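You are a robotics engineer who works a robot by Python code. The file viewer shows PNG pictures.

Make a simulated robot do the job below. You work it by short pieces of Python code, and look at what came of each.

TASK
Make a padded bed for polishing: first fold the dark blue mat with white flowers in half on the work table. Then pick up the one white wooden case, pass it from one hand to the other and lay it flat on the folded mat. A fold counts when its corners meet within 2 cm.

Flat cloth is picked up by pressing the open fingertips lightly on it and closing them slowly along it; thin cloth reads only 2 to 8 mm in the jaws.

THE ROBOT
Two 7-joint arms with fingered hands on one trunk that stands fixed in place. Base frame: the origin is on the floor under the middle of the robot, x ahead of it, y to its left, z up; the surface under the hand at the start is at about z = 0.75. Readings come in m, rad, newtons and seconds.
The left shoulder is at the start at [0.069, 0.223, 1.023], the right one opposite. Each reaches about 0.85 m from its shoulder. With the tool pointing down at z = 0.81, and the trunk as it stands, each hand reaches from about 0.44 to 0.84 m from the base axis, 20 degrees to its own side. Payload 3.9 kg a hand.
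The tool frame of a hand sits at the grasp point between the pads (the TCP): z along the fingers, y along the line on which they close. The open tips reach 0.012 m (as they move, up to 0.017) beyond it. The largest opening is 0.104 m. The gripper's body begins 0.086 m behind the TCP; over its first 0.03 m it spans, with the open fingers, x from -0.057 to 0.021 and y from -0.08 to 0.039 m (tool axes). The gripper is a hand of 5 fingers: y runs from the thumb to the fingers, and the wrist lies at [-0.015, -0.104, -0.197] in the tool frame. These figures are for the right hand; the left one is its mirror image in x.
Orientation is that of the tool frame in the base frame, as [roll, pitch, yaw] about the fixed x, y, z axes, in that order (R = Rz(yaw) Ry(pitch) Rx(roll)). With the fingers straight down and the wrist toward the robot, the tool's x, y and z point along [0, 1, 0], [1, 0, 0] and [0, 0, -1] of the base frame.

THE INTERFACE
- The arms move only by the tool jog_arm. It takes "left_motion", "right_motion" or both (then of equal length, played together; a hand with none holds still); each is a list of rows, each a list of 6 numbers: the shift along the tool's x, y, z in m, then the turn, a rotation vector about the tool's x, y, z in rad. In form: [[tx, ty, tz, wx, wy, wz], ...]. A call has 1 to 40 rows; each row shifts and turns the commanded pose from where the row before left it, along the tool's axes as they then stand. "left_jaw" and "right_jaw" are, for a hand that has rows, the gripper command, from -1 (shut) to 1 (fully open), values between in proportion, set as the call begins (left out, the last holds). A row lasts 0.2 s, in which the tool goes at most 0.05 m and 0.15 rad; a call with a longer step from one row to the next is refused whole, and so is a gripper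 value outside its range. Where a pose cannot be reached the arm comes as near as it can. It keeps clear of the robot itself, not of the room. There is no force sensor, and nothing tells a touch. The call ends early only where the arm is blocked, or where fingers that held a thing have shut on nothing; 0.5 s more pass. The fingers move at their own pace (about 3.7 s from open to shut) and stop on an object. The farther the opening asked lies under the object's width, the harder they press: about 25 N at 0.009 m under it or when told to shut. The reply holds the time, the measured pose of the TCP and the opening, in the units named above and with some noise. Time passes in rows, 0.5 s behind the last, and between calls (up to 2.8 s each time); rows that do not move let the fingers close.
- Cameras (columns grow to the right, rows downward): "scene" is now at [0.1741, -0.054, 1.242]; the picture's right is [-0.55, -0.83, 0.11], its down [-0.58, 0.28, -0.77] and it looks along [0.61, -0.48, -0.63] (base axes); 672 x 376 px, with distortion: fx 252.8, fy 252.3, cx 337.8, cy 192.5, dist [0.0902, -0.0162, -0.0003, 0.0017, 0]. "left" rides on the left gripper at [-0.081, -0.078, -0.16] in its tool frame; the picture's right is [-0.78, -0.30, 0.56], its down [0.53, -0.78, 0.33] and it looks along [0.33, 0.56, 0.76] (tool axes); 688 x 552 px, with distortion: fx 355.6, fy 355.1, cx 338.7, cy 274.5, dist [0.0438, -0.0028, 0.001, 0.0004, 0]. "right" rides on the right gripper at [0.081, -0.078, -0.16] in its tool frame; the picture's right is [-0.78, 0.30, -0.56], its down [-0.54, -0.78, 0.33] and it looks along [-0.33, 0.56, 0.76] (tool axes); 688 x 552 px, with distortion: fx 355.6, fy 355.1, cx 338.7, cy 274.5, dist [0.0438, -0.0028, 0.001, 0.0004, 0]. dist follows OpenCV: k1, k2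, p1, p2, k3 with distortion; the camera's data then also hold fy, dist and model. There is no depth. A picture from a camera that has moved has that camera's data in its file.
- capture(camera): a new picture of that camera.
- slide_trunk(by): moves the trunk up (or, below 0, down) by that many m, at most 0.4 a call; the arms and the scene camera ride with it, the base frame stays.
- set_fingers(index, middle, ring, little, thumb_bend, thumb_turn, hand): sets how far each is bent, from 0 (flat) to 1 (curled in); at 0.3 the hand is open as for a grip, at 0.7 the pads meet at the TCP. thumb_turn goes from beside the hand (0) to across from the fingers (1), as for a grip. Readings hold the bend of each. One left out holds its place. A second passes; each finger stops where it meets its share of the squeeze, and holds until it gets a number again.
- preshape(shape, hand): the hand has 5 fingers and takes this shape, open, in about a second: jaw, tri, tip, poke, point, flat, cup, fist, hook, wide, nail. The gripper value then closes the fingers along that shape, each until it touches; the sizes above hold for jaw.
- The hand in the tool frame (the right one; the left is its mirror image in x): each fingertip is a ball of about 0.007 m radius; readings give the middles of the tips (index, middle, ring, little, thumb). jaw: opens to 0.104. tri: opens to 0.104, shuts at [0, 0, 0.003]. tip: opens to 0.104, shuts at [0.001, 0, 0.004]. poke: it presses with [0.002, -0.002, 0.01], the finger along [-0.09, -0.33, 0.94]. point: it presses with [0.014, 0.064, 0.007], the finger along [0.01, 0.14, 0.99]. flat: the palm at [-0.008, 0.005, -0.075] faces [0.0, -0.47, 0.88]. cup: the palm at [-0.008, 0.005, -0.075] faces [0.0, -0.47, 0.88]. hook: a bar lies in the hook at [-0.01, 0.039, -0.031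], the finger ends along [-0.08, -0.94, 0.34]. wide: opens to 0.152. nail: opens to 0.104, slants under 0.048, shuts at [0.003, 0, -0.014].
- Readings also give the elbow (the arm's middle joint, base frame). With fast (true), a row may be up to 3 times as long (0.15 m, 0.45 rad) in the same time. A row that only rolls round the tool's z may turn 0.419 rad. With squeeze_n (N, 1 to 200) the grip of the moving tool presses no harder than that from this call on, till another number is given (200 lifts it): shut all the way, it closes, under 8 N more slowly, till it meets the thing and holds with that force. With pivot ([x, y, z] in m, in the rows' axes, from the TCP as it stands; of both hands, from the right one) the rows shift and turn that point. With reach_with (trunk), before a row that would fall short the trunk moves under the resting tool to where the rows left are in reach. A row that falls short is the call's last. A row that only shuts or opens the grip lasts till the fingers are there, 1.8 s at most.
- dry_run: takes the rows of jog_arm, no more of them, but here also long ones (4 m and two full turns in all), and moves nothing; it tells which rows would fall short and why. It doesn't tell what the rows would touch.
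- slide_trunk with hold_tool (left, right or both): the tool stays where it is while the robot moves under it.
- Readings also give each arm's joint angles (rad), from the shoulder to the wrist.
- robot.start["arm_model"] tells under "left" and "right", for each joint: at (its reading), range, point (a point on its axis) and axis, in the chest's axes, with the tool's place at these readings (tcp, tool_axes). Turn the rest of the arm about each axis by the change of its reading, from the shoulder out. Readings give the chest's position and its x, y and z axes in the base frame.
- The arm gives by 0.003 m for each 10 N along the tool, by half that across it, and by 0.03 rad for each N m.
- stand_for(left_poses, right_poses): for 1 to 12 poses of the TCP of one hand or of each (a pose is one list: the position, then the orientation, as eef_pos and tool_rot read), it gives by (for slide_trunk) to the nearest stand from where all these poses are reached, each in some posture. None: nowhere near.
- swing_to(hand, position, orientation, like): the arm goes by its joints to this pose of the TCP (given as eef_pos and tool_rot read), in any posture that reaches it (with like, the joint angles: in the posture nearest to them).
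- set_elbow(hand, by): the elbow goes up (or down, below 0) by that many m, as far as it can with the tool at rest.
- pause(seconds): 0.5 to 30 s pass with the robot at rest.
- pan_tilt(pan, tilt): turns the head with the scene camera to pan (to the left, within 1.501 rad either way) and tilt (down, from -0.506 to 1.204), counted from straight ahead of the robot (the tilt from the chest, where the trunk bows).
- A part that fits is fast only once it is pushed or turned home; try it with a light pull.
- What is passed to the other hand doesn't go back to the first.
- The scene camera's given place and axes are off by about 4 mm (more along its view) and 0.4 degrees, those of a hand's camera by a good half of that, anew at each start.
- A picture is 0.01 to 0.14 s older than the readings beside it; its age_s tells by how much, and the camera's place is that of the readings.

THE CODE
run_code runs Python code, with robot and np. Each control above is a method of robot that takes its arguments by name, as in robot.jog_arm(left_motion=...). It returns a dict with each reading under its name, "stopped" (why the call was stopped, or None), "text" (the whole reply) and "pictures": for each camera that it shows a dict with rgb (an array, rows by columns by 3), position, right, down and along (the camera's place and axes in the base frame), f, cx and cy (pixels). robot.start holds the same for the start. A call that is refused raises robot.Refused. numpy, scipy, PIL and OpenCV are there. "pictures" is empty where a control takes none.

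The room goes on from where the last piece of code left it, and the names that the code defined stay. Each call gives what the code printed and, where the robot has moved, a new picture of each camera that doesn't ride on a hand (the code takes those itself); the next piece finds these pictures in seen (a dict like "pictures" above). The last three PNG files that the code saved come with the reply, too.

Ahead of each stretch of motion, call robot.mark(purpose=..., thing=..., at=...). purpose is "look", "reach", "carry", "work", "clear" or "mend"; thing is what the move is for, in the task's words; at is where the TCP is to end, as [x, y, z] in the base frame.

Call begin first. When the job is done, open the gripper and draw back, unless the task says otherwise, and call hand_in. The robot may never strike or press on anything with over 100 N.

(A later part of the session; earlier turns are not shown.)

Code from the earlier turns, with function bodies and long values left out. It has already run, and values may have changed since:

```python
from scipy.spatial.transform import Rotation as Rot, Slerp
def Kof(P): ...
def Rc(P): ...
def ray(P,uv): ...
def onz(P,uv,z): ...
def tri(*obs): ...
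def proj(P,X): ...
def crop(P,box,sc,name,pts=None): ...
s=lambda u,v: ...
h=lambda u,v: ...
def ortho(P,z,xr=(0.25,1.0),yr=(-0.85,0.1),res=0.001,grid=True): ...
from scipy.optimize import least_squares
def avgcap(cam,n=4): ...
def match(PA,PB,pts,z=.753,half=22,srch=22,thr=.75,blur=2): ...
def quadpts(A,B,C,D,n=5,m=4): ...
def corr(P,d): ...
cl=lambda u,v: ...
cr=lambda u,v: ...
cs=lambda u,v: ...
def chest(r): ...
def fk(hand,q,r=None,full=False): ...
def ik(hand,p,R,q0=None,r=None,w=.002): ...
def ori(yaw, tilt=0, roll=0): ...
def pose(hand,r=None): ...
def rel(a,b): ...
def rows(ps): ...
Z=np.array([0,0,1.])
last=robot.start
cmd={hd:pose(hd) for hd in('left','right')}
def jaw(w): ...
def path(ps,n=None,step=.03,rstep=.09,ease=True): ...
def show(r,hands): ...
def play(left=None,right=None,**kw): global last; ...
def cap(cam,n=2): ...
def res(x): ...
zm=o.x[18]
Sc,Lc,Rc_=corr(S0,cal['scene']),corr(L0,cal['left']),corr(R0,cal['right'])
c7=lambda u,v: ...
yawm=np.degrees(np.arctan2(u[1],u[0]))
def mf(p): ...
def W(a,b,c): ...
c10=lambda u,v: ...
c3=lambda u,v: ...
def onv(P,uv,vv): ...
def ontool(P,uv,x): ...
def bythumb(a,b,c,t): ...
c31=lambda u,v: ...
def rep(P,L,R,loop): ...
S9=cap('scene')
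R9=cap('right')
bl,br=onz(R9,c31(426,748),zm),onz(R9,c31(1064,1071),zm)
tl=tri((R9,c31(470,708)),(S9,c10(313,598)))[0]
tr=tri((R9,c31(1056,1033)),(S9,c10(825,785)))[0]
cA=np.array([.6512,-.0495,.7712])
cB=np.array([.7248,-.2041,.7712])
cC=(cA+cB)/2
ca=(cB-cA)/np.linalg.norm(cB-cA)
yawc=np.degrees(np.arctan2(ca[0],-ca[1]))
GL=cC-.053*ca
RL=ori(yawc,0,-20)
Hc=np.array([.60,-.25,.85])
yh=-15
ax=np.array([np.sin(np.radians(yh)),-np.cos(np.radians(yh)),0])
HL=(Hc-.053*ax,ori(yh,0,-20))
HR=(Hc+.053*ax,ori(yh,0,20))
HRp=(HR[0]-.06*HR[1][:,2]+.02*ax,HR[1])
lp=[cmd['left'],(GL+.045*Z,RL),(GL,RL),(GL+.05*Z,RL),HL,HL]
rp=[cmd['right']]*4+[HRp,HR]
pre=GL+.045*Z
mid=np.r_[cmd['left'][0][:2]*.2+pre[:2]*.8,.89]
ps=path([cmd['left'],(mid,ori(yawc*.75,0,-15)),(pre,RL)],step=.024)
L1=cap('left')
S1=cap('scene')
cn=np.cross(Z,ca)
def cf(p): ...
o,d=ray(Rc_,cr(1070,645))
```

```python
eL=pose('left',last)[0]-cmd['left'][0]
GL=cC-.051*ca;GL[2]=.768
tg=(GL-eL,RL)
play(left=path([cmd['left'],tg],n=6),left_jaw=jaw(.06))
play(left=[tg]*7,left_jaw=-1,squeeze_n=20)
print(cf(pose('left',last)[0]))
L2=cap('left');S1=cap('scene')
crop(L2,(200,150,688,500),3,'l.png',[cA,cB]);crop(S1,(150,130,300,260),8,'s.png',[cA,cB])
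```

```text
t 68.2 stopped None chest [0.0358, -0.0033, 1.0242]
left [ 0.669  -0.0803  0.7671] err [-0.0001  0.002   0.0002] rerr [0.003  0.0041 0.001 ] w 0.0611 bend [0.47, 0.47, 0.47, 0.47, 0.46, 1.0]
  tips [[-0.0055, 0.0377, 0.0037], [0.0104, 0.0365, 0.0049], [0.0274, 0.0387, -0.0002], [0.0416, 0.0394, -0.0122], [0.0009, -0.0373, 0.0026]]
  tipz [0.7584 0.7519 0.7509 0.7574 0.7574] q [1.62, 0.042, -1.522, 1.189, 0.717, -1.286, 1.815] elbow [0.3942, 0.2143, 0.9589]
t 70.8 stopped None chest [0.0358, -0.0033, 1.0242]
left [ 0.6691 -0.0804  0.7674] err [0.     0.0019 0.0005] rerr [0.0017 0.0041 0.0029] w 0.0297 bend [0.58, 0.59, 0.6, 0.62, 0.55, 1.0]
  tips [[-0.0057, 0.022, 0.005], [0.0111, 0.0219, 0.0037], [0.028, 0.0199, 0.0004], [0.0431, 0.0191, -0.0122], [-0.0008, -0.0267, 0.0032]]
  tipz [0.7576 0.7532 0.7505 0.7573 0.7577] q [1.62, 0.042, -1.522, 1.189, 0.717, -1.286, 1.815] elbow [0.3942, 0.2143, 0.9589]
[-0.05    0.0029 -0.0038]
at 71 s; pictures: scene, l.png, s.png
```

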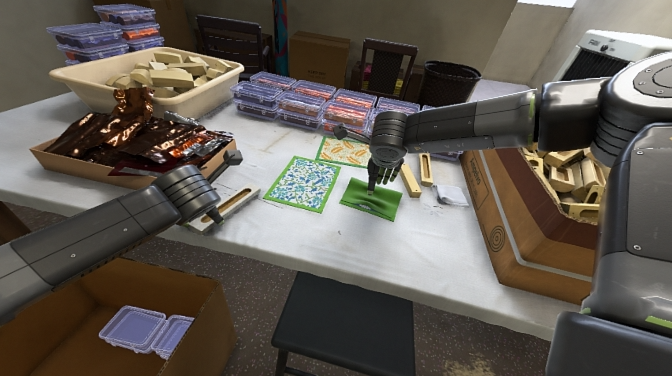

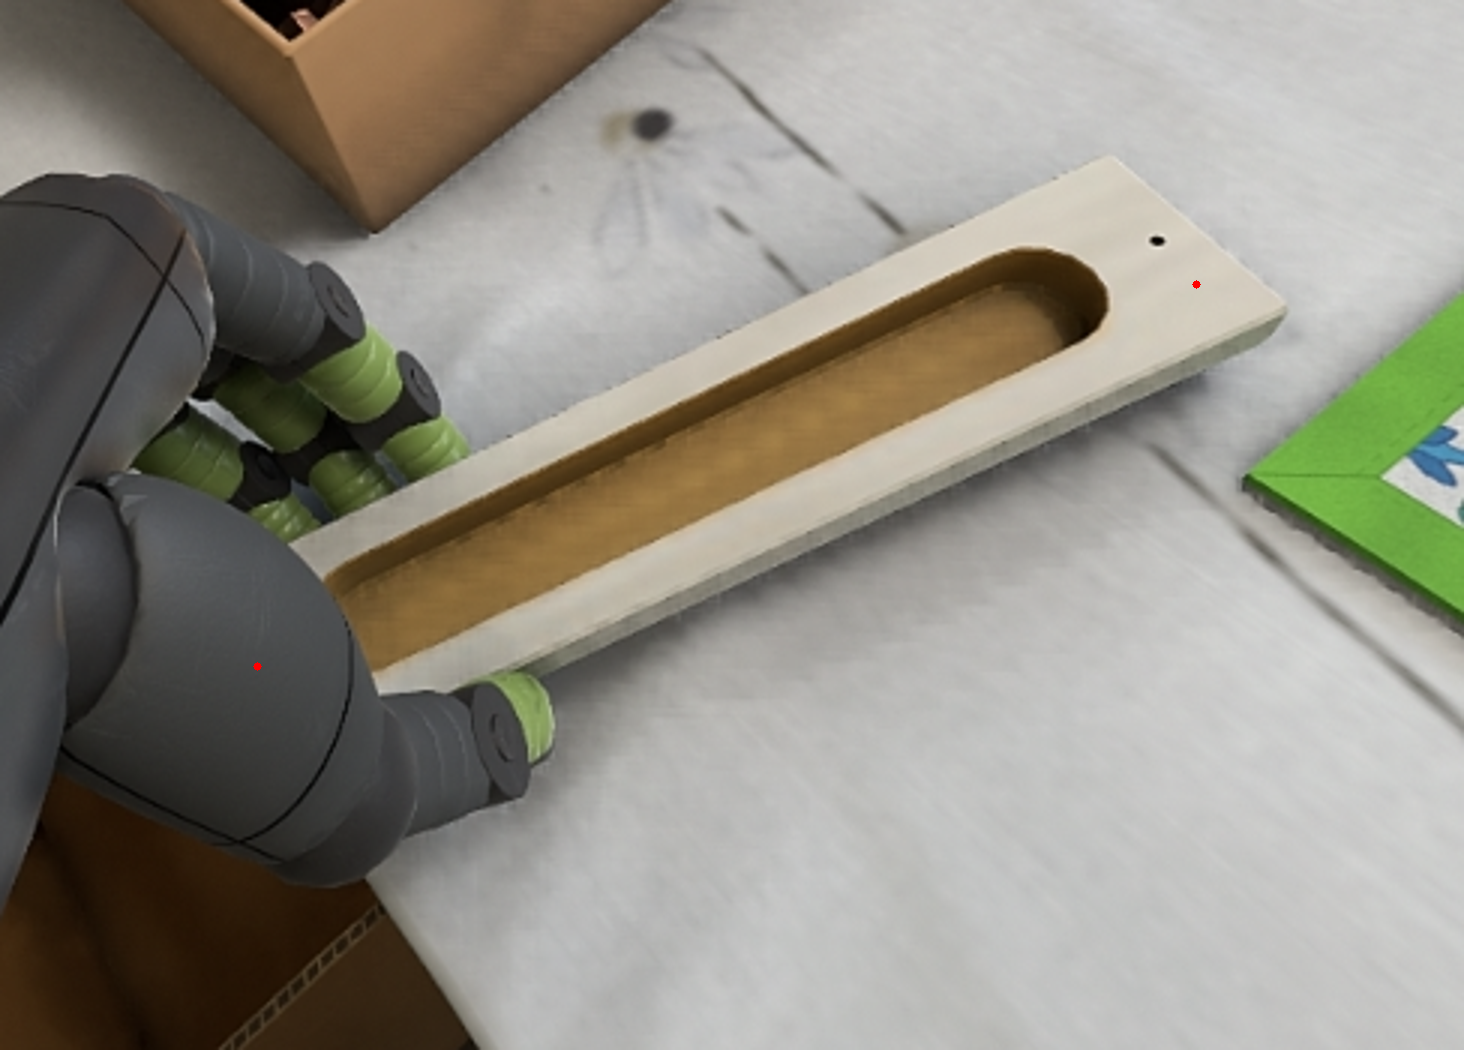

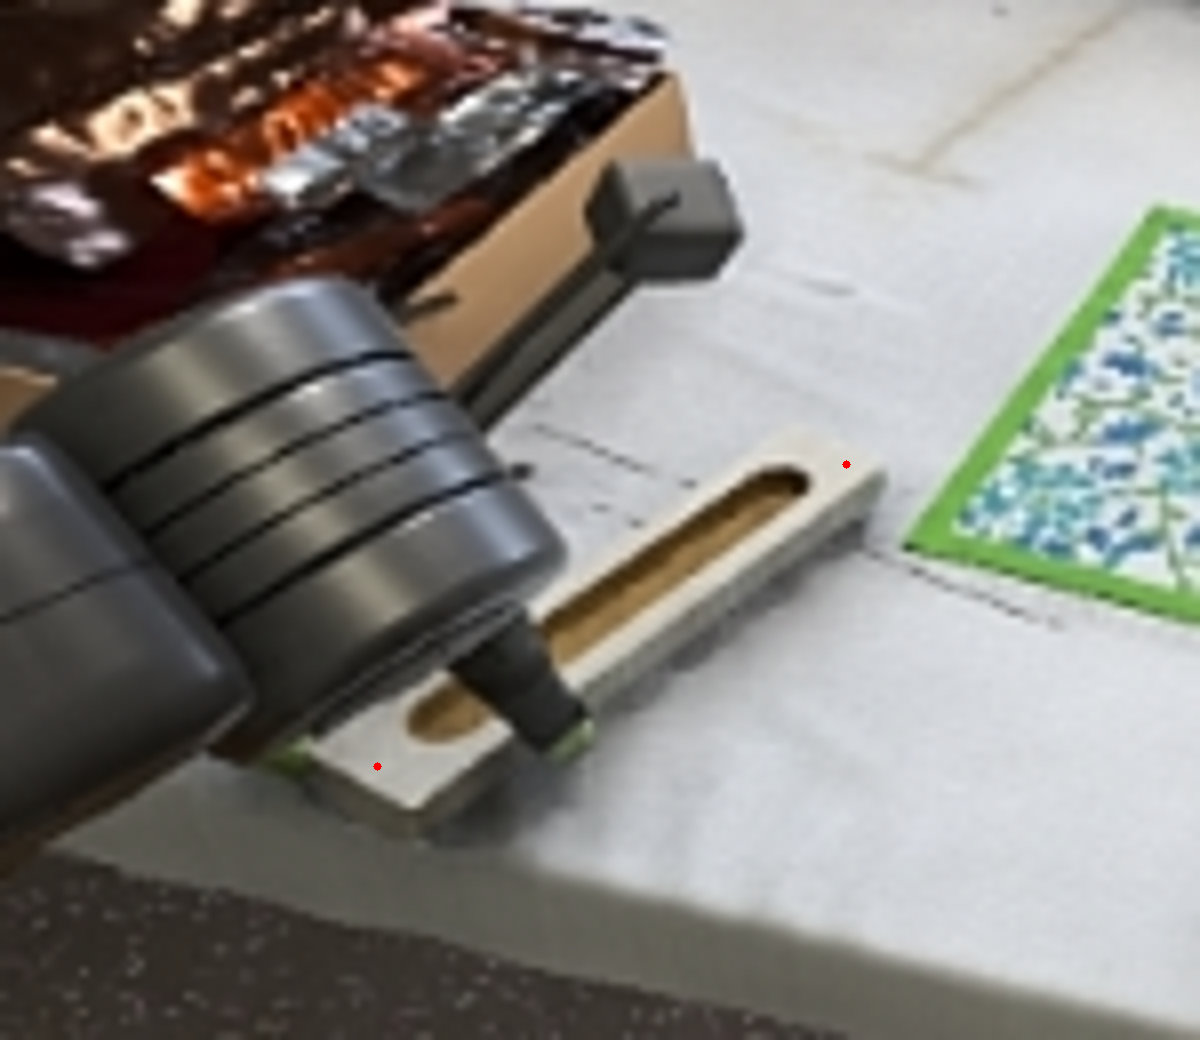

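```python
robot.mark(purpose='carry',thing='white wooden case',at=[float(x) for x in HL[0]])
p0,R_=cmd['left']
play(left=path([cmd['left'],(p0+.02*Z,R_),(p0+.038*Z+np.array([-.003,-.012,0]),ori(yawc-3,0,-20))],n=6))
L3=cap('left');S1=cap('scene')
crop(L3,(200,150,688,500),3,'l.png');crop(S1,(150,130,300,260),8,'s.png')
```

```text
t 72.4 stopped None chest [0.0358, -0.0033, 1.0242]
left [ 0.6649 -0.0926  0.8079] err [-0.0012  0.0017  0.003 ] rerr [0.0003 0.0051 0.0026] w 0.0296 bend [0.59, 0.59, 0.6, 0.62, 0.55, 1.0]
  tips [[-0.0057, 0.022, 0.005], [0.0111, 0.0219, 0.0037], [0.0274, 0.02, -0.0006], [0.0425, 0.0193, -0.0116], [-0.0003, -0.0262, 0.0028]]
  tipz [0.7981 0.7937 0.7922 0.7975 0.7984] q [1.67, 0.035, -1.475, 1.208, 0.763, -1.319, 1.744] elbow [0.3964, 0.2124, 0.9823]
at 72 s; pictures: scene, l.png, s.png
```

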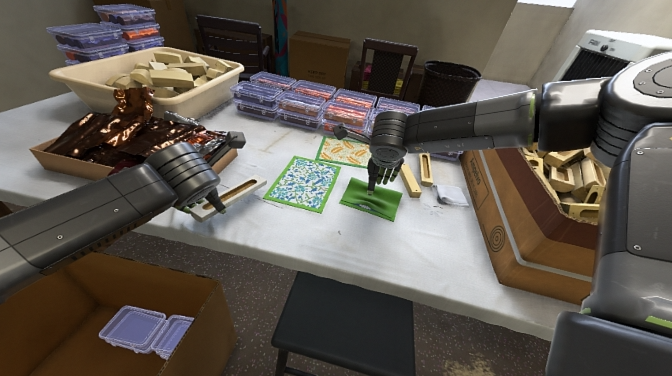

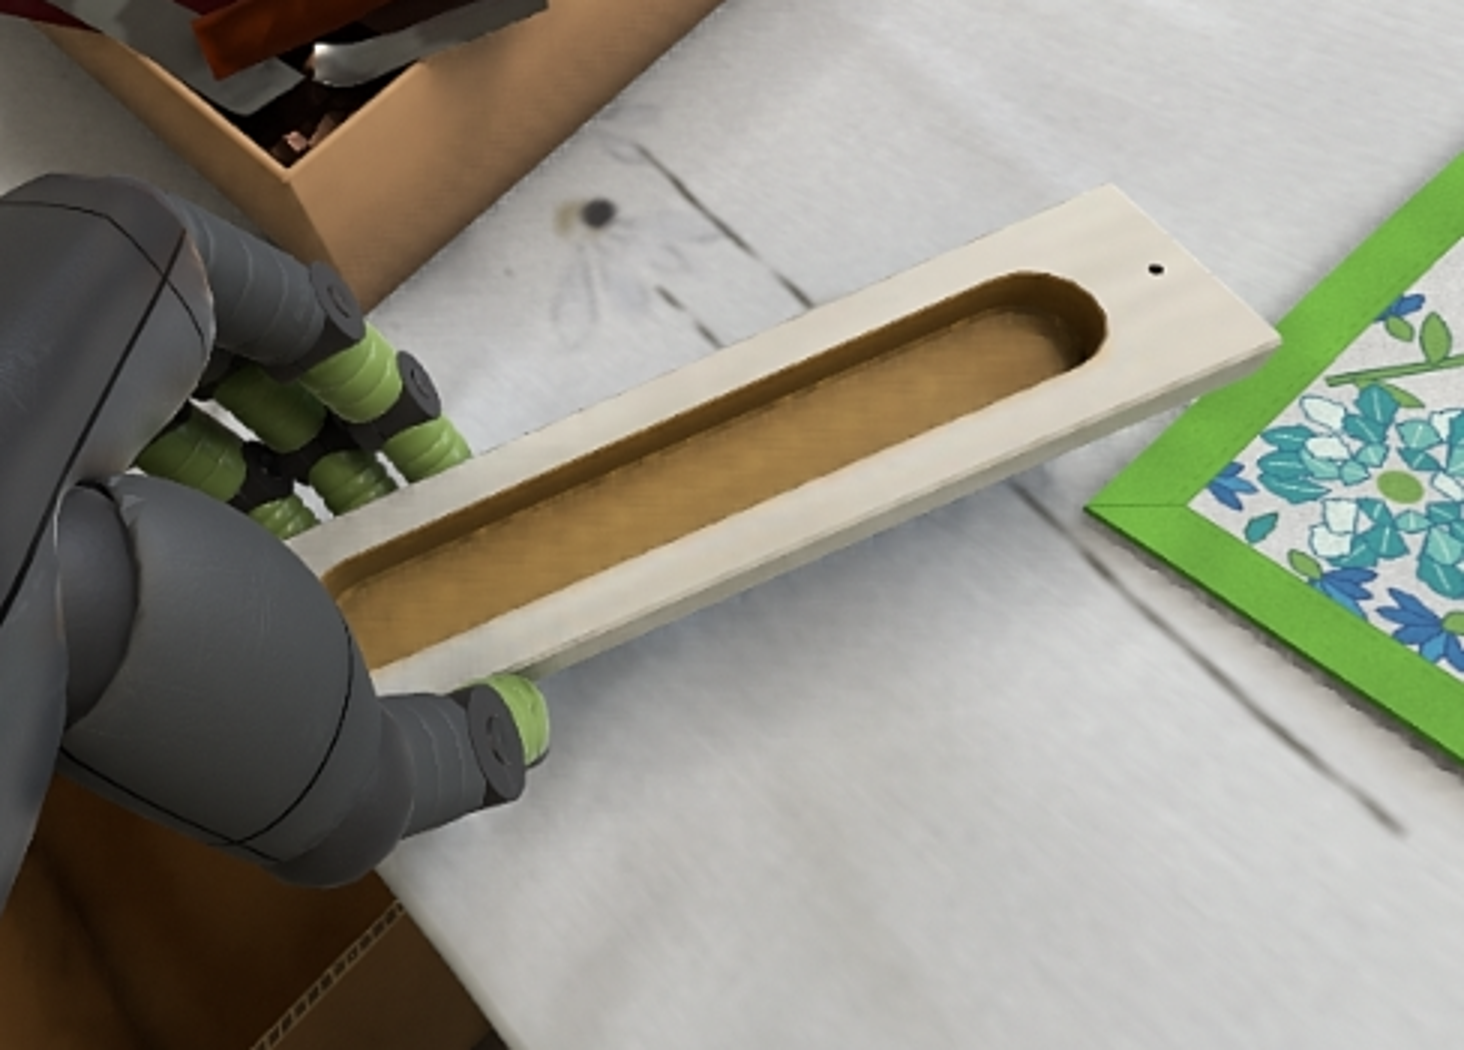

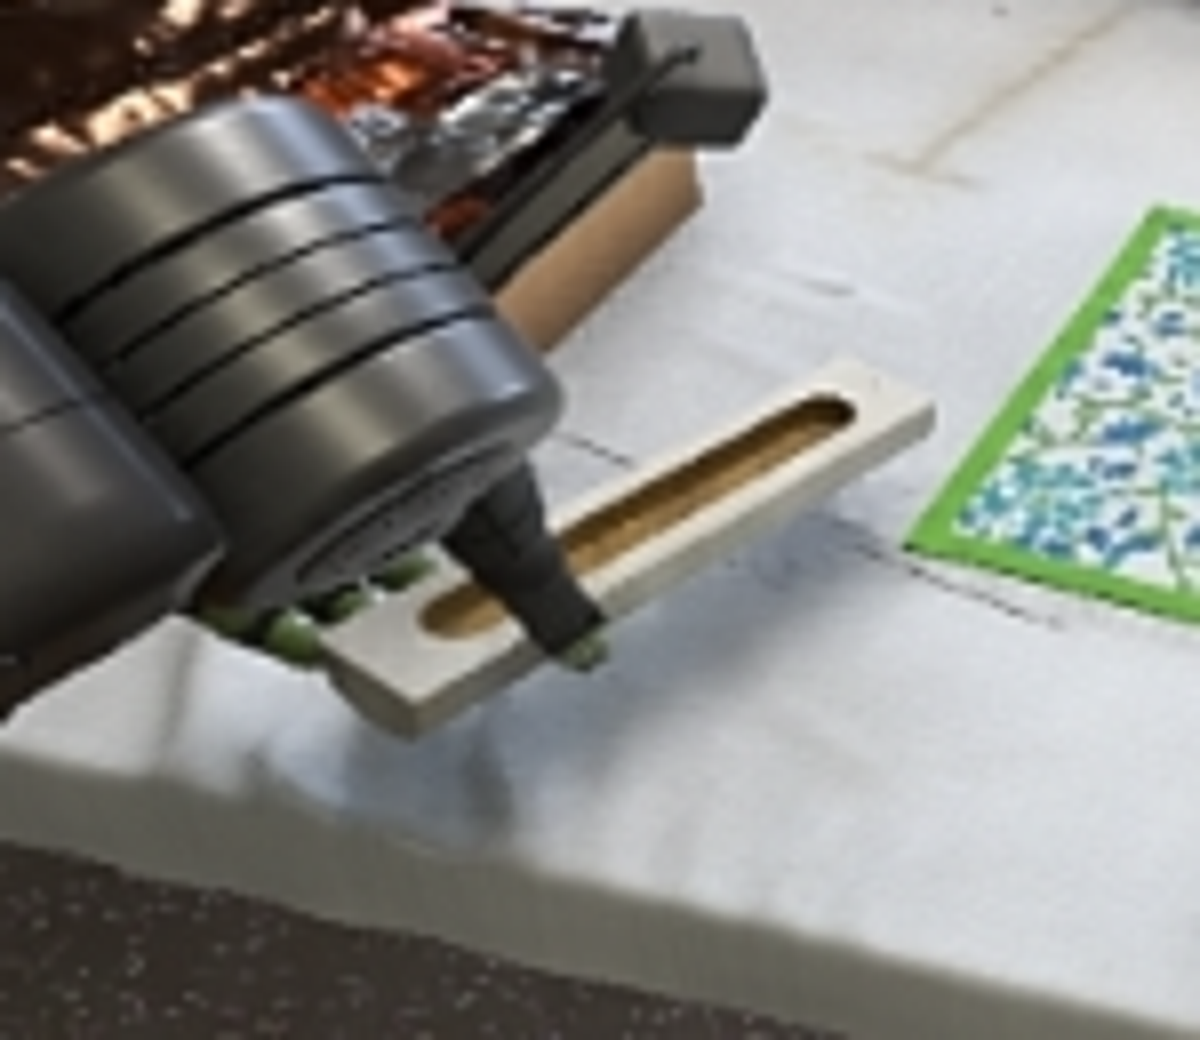

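```python
# case frame: x along (to the right end), y to the far side, z up; origin middle of the top
CP={'hB':(.0856,0,0),'hA':(-.0856,0,0),'Bn':(.0935,-.0194,0),'Bf':(.0935,.0194,0),'An':(-.0935,-.0194,0),'Af':(-.0935,.0194,0)}
def fitcase(obs,p0,R0_,lines=()):
    def f(x):
        R=R0_@Rot.from_rotvec(x[3:]).as_matrix();r=[]
        for P,k,uv in obs: r+=list(proj(P,x[:3]+R@np.array(CP[k]))[0]-uv)
        for P,k1,k2,uv in lines:
            o,d=ray(P,uv);a=x[:3]+R@np.array(CP[k1])-o;b=x[:3]+R@np.array(CP[k2])-o;n=np.cross(a,b);r.append(P['f']*(n@d)/np.linalg.norm(n))
        return r
    o=least_squares(f,np.r_[p0,0,0,0]);R=R0_@Rot.from_rotvec(o.x[3:]).as_matrix();print('res',np.round(o.fun,1));return o.x[:3],R
def caseR(yaw): return Rot.from_euler('z',yaw-90,degrees=True).as_matrix()
l3=lambda u,v:(200+u/3-.5,150+v/3-.5);s8=lambda u,v:(150+u/8-.5,130+v/8-.5)
pc,Rk=fitcase([(L3,'hB',l3(1156,269)),(L3,'Bn',l3(1281,338)),(L3,'Bf',l3(1109,182)),(S1,'Bn',s8(935,402)),(S1,'An',s8(412,705)),(S1,'Af',s8(320,635))],cC+.04*Z,caseR(yawc),
 [(L3,'Af','Bf',l3(290,541)),(L3,'An','Bn',l3(490,674))])
print(pc,Rot.from_matrix(Rk).as_euler('xyz',degrees=True))
pl,Rl=pose('left',last);inL=(Rl.T@(pc-pl),Rl.T@Rk);print('tips in case',(pl+np.array(last['left_fingertips'])@Rl.T-pc)@Rk)
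Hc=np.array([.61,-.25,.825]);yh=-12;Rh=caseR(yh);ax=Rh[:,0]
Rt=Rh@inL[1].T;HL=(Hc-Rt@inL[0],Rt)
HR=(Hc+.052*ax-.004*Z,ori(yh,0,20));HRp=(HR[0]+.05*Z+.022*ax,HR[1])
camL=HL[0]+HL[1]@np.array([-.081,-.078,-.16]);camR=HR[0]+HR[1]@np.array([.081,-.078,-.16]);print('cam dist',np.linalg.norm(camL-camR),Rot.from_matrix(ori(yh).T@Rt).as_rotvec(degrees=True))
lp=path([cmd['left'],HL],n=16);rp=path([cmd['right'],((cmd['right'][0]+HRp[0])/2+.02*Z,ori((yawm+yh)/2,0,14)),HRp],n=16)
print(min(np.linalg.norm(a[0]+a[1]@np.array([-.081,-.078,-.16])-b[0]-b[1]@np.array([.081,-.078,-.16])) for a,b in zip(lp,rp)))
print(robot.dry_run(left_motion=rows(lp+[HL]),right_motion=rows(rp+[HR]))['text'])
```

```text
res [-2.1  1.   0.6 -0.9  1.3 -0.1  0.7 -0.1  0.8 -0.2 -0.3  0.5  0.7 -0.5]
[ 0.6844 -0.139   0.8075] [ -0.2559   3.036  -64.9132]
tips in case [[-0.042   0.0236 -0.0045]
 [-0.058   0.0244 -0.0098]
 [-0.0747  0.0233 -0.0121]
 [-0.0929  0.0234 -0.0078]
 [-0.0501 -0.0242 -0.0049]]
cam dist 0.07181182208476818 [  0.1208 -22.7357   2.8198]
0.10536142019367097
every row is in reach
left fingertips at the last pose, as now bent (base frame): [[0.641, -0.212, 0.823], [0.645, -0.197, 0.817], [0.647, -0.181, 0.814], [0.652, -0.163, 0.819], [0.595, -0.194, 0.821]]
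right fingertips at the last pose, as now bent (base frame): [[0.629, -0.3, 0.819], [0.625, -0.315, 0.813], [0.623, -0.332, 0.812], [0.621, -0.351, 0.818], [0.574, -0.294, 0.818]]
at 72 s; pictures: scene
```

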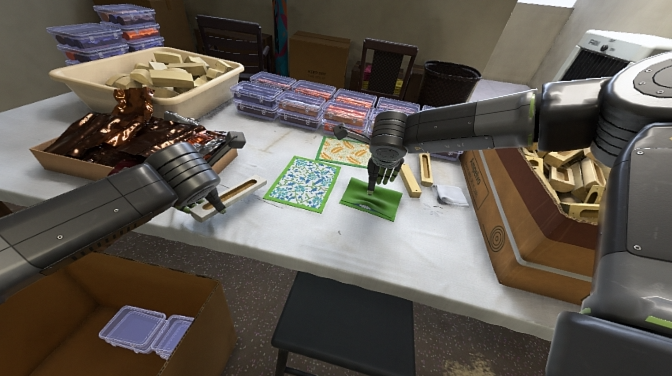

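```python
robot.mark(purpose='carry',thing='white wooden case',at=[float(x) for x in HL[0]])
play(left=lp,right=rp,right_jaw=jaw(.068))
L4=cap('left');S1=cap('scene');R10=cap('right')
pl,Rl=pose('left',last);pc=pl+Rl@inL[0];Rk=Rl@inL[1];pts=[pc+Rk@np.array(c) for c in CP.values()]
crop(L4,(200,150,688,500),3,'l.png',pts);crop(S1,(230,110,380,240),8,'s.png',pts);crop(R10,(0,150,500,552),3,'r.png',pts)
```

```text
t 76.0 stopped None chest [0.0359, -0.0034, 1.0243]
left [ 0.6228 -0.1979  0.8235] err [0.0004 0.0034 0.0007] rerr [-0.0009 -0.0022 -0.0085] w 0.0296 bend [0.59, 0.59, 0.6, 0.62, 0.55, 1.0]
  tips [[-0.0057, 0.022, 0.005], [0.0111, 0.0219, 0.0037], [0.0279, 0.0204, 0.0007], [0.0423, 0.0203, -0.0123], [-0.0003, -0.0262, 0.0028]]
  tipz [0.8142 0.8089 0.8051 0.8115 0.8139] q [1.702, -0.058, -1.478, 1.094, 1.098, -0.942, 1.138] elbow [0.396, 0.1837, 0.9936]
right [ 0.5962 -0.3221  0.87  ] err [ 0.0016  0.0003 -0.001 ] rerr [ 0.0001 -0.0041  0.0041] w 0.0688 bend [0.44, 0.44, 0.44, 0.44, 0.43, 0.99]
  tips [[0.0059, 0.0403, 0.0044], [-0.0114, 0.0412, 0.0042], [-0.0269, 0.0414, 0.0003], [-0.0422, 0.0434, -0.0113], [0.0001, -0.0421, 0.0032]]
  tipz [0.8608 0.8551 0.8536 0.8593 0.8601] q [-0.55, 2.114, 0.607, 1.758, -1.552, 0.607, -2.124] elbow [0.2066, -0.4993, 1.1347]
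at 76 s; pictures: scene, l.png, s.png, r.png
```

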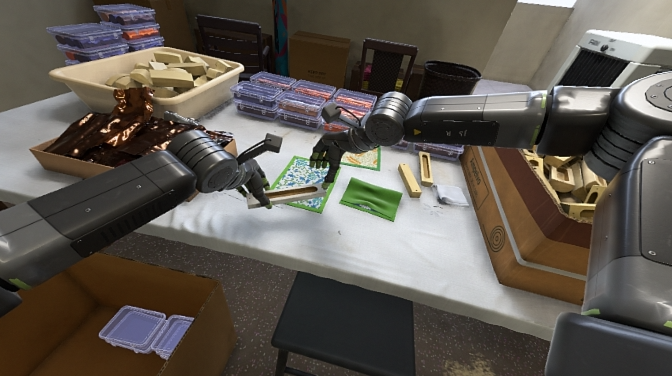

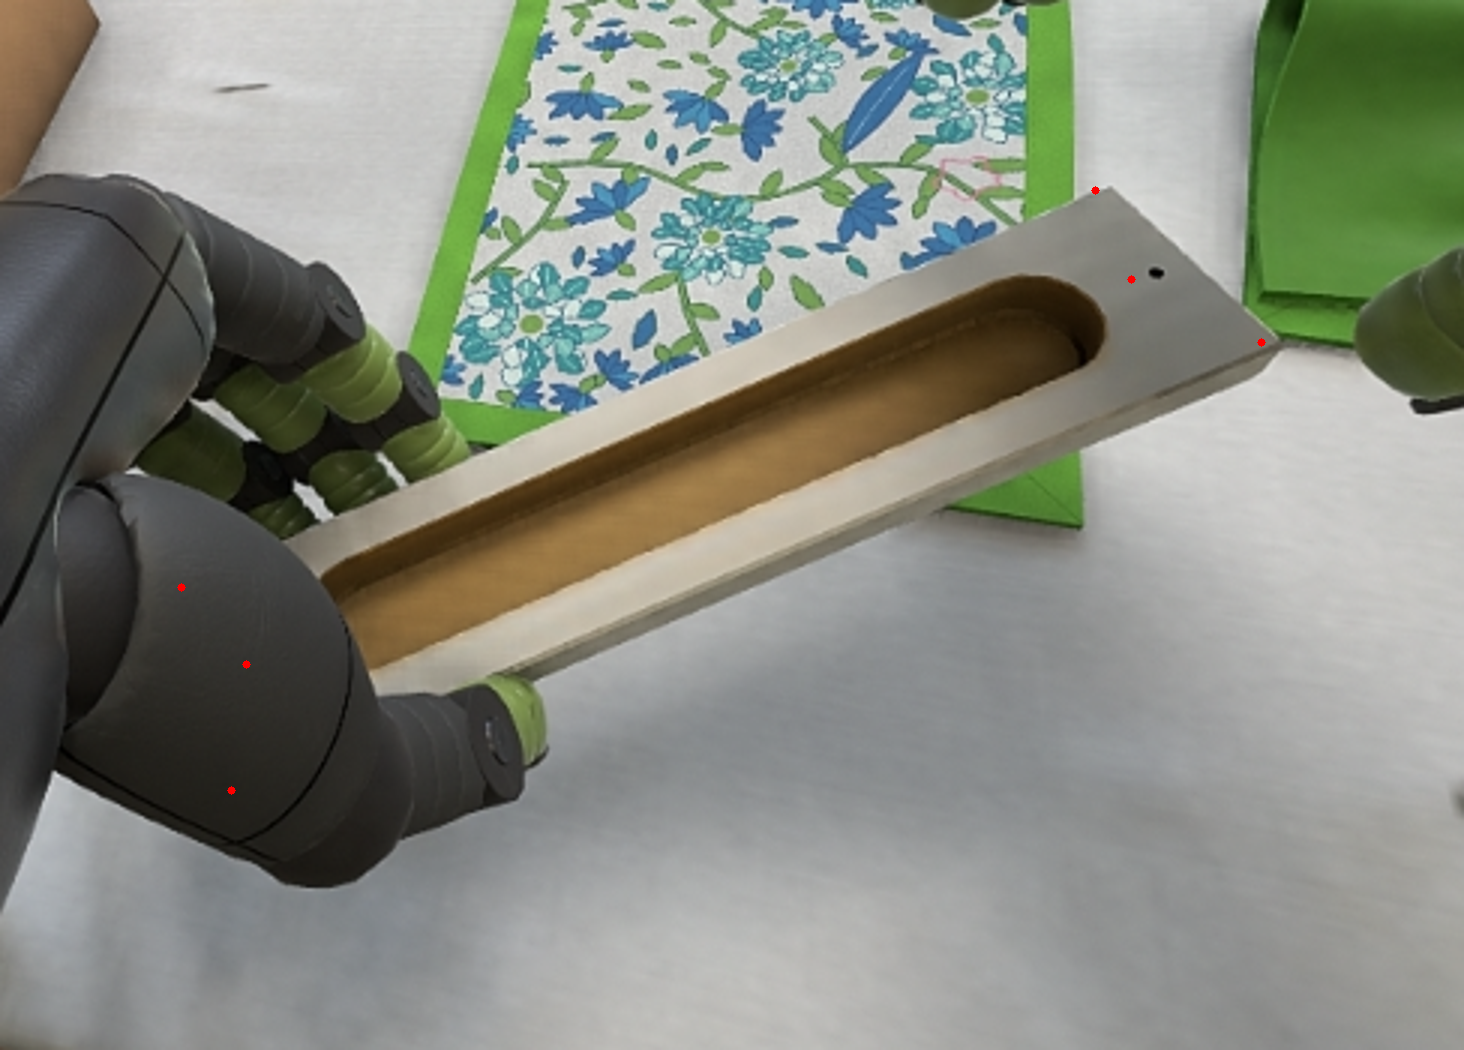

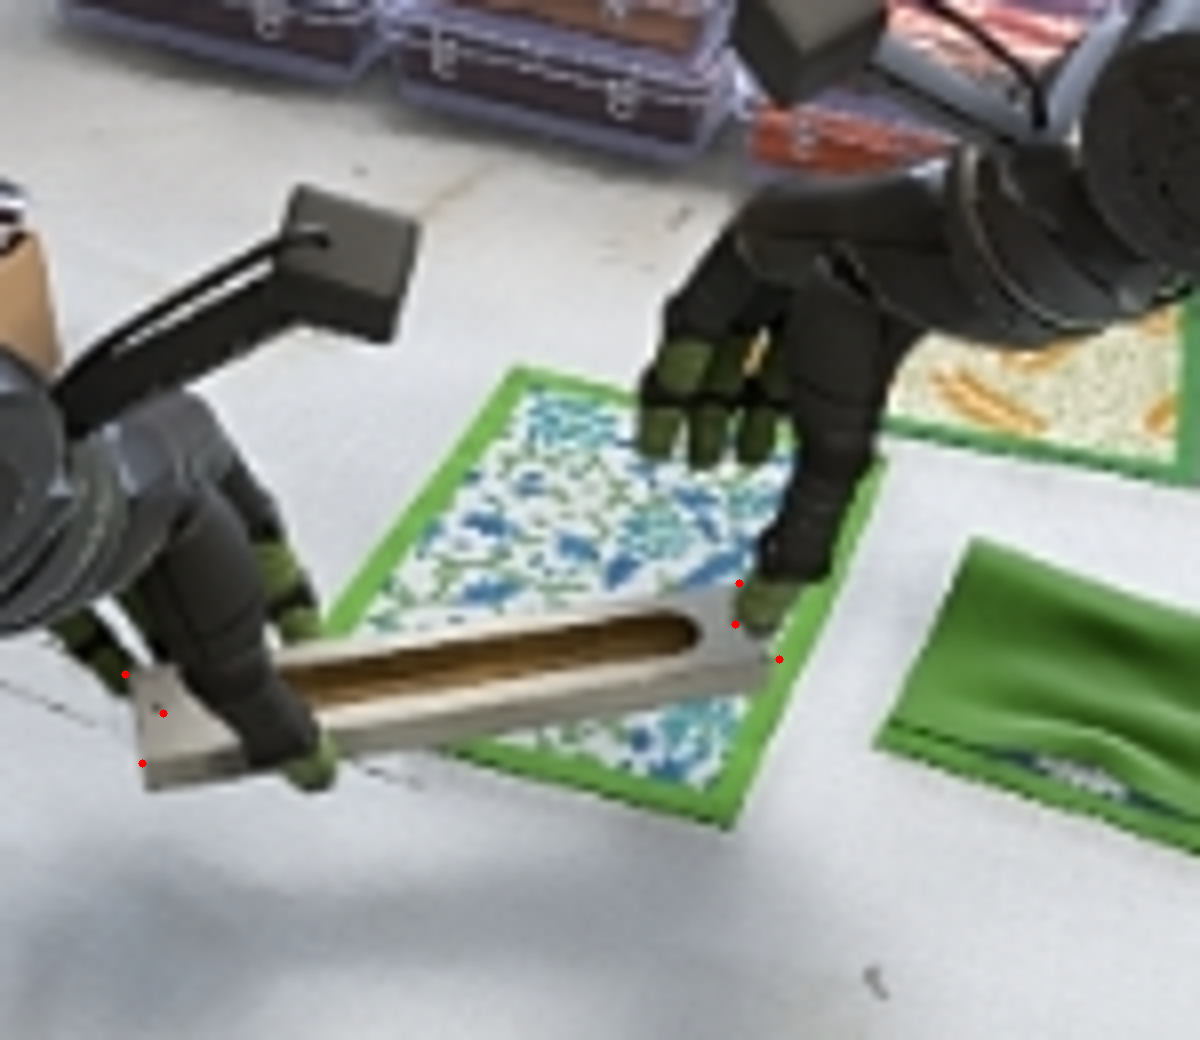

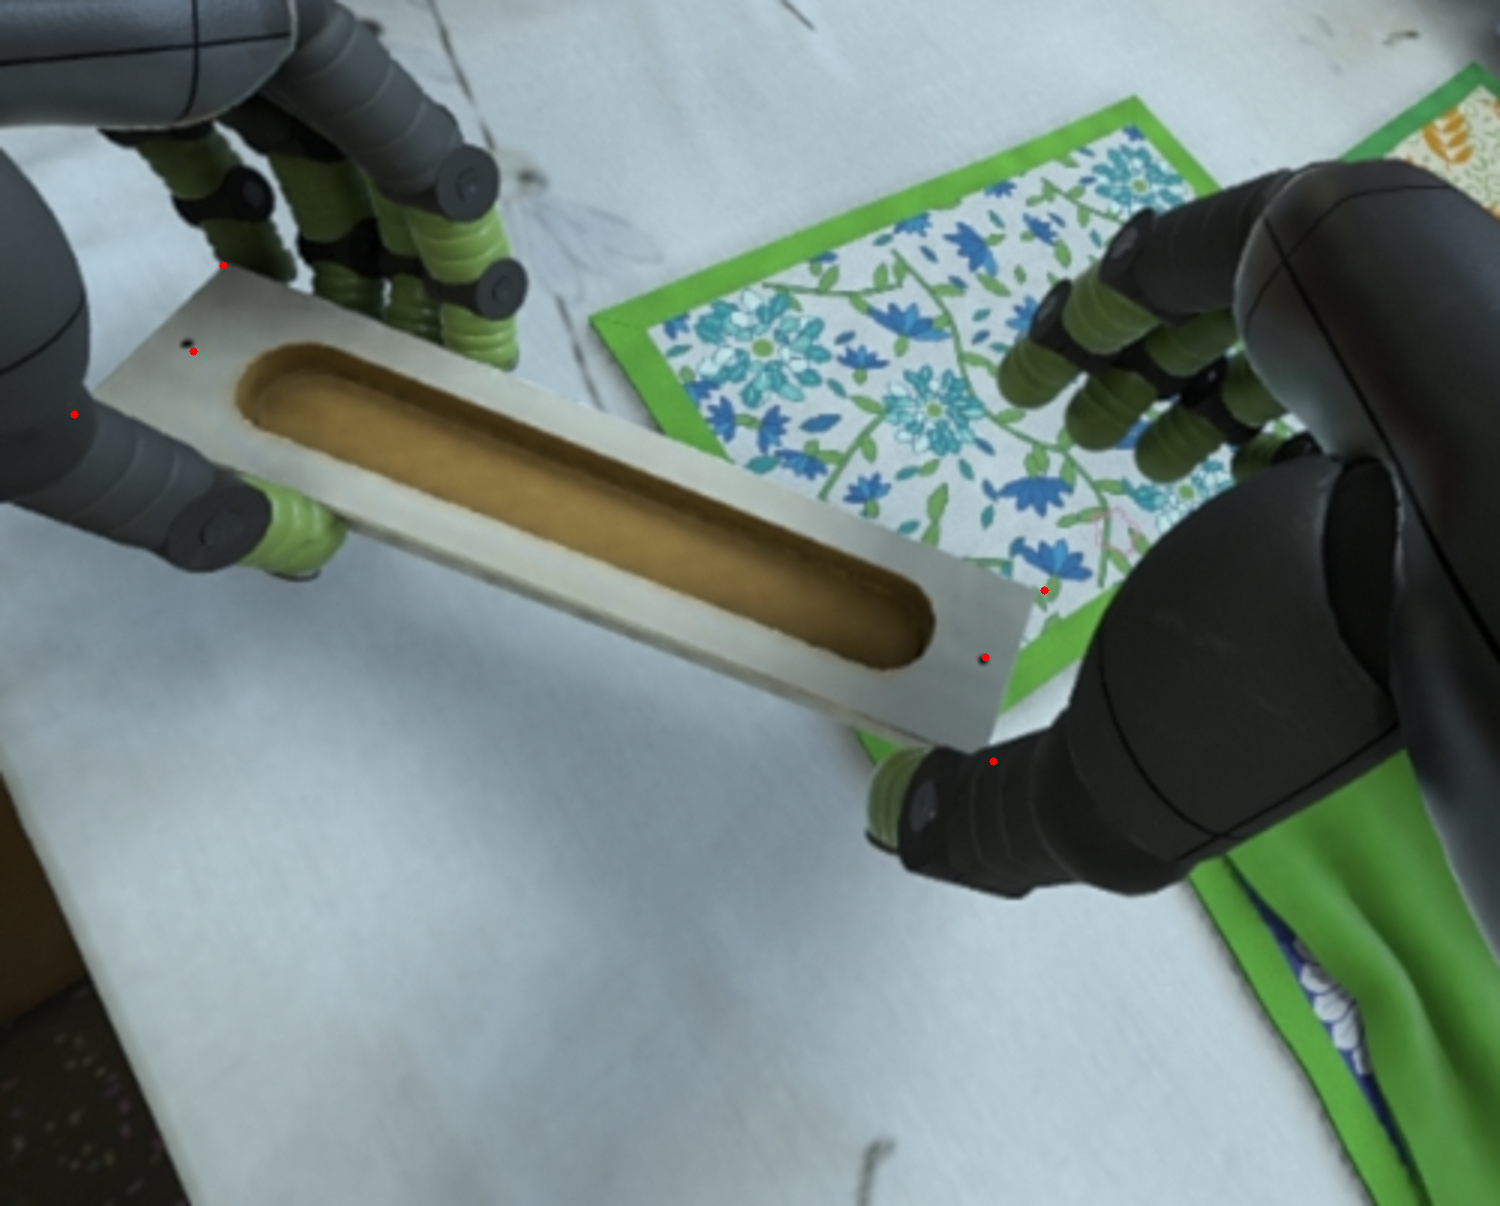

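```python
s82=lambda u,v:(230+u/8-.5,110+v/8-.5)
pc,Rk=fitcase([(L4,'hB',l3(1156,272)),(L4,'Bn',l3(1281,342)),(L4,'Bf',l3(1110,185)),(R10,'hA',c3(186,343)),(R10,'hB',c3(983,660)),(R10,'Bf',c3(1038,594)),(R10,'Af',c3(225,261)),(S1,'An',s82(143,763))],pc,Rk,
 [(L4,'Af','Bf',l3(290,541)),(L4,'An','Bn',l3(490,674))])
print(pc,Rot.from_matrix(Rk).as_euler('xyz',degrees=True))
Rr=Rk@caseR(0).T@ori(0)@Rot.from_rotvec([0,20,-2],degrees=True).as_matrix()
eR=pose('right',last)[0]-cmd['right'][0]
HR=(pc+Rk@np.array([.046,0,-.0045])-eR*.7,Rr)
print('cam dist',np.linalg.norm(L4['position']-HR[0]-Rr@np.array([.081,-.078,-.16])))
robot.mark(purpose='reach',thing='white wooden case',at=[float(x) for x in HR[0]])
play(right=path([cmd['right'],HR],n=7),right_jaw=jaw(.058))
pr,Rr_=pose('right',last);print('tips in case',(pr+np.array(last['right_fingertips'])@Rr_.T-pc)@Rk)
L4=cap('left');S1=cap('scene');R10=cap('right')
crop(L4,(200,150,688,500),3,'l.png');crop(S1,(230,110,380,240),8,'s.png');crop(R10,(0,150,500,552),3,'r.png')
```

```text
res [-2.7  1.3  1.4 -0.6  0.9 -0.2  0.6  0.7 -0.7  0.4  1.6 -0.2 -1.   0.5 -1.1 -0.2  0.8  0.5]
[ 0.6099 -0.2449  0.829 ] [  -1.7104   -1.9721 -102.7879]
cam dist 0.05918482704588675
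t 77.9 stopped None chest [0.036, -0.0033, 1.0243]
right [ 0.5996 -0.2888  0.8277] err [0.0012 0.0013 0.0009] rerr [-0.0039  0.0015  0.0007] w 0.0585 bend [0.47, 0.48, 0.48, 0.48, 0.47, 1.0]
  tips [[0.0061, 0.0359, 0.0037], [-0.0115, 0.0365, 0.0039], [-0.0267, 0.0375, 0.0002], [-0.041, 0.035, -0.0097], [-0.0002, -0.0366, 0.0031]]
  tipz [0.8183 0.8126 0.8114 0.8164 0.8185] q [-0.654, 2.225, 0.588, 1.775, -1.688, 0.524, -1.929] elbow [0.2395, -0.4755, 1.1376]
tips in case [[ 0.0368  0.0355 -0.0039]
 [ 0.0533  0.0366 -0.0101]
 [ 0.0688  0.0382 -0.0119]
 [ 0.0857  0.0362 -0.0075]
 [ 0.0453 -0.0368 -0.0062]]
at 78 s; pictures: scene, l.png, s.png, r.png
```

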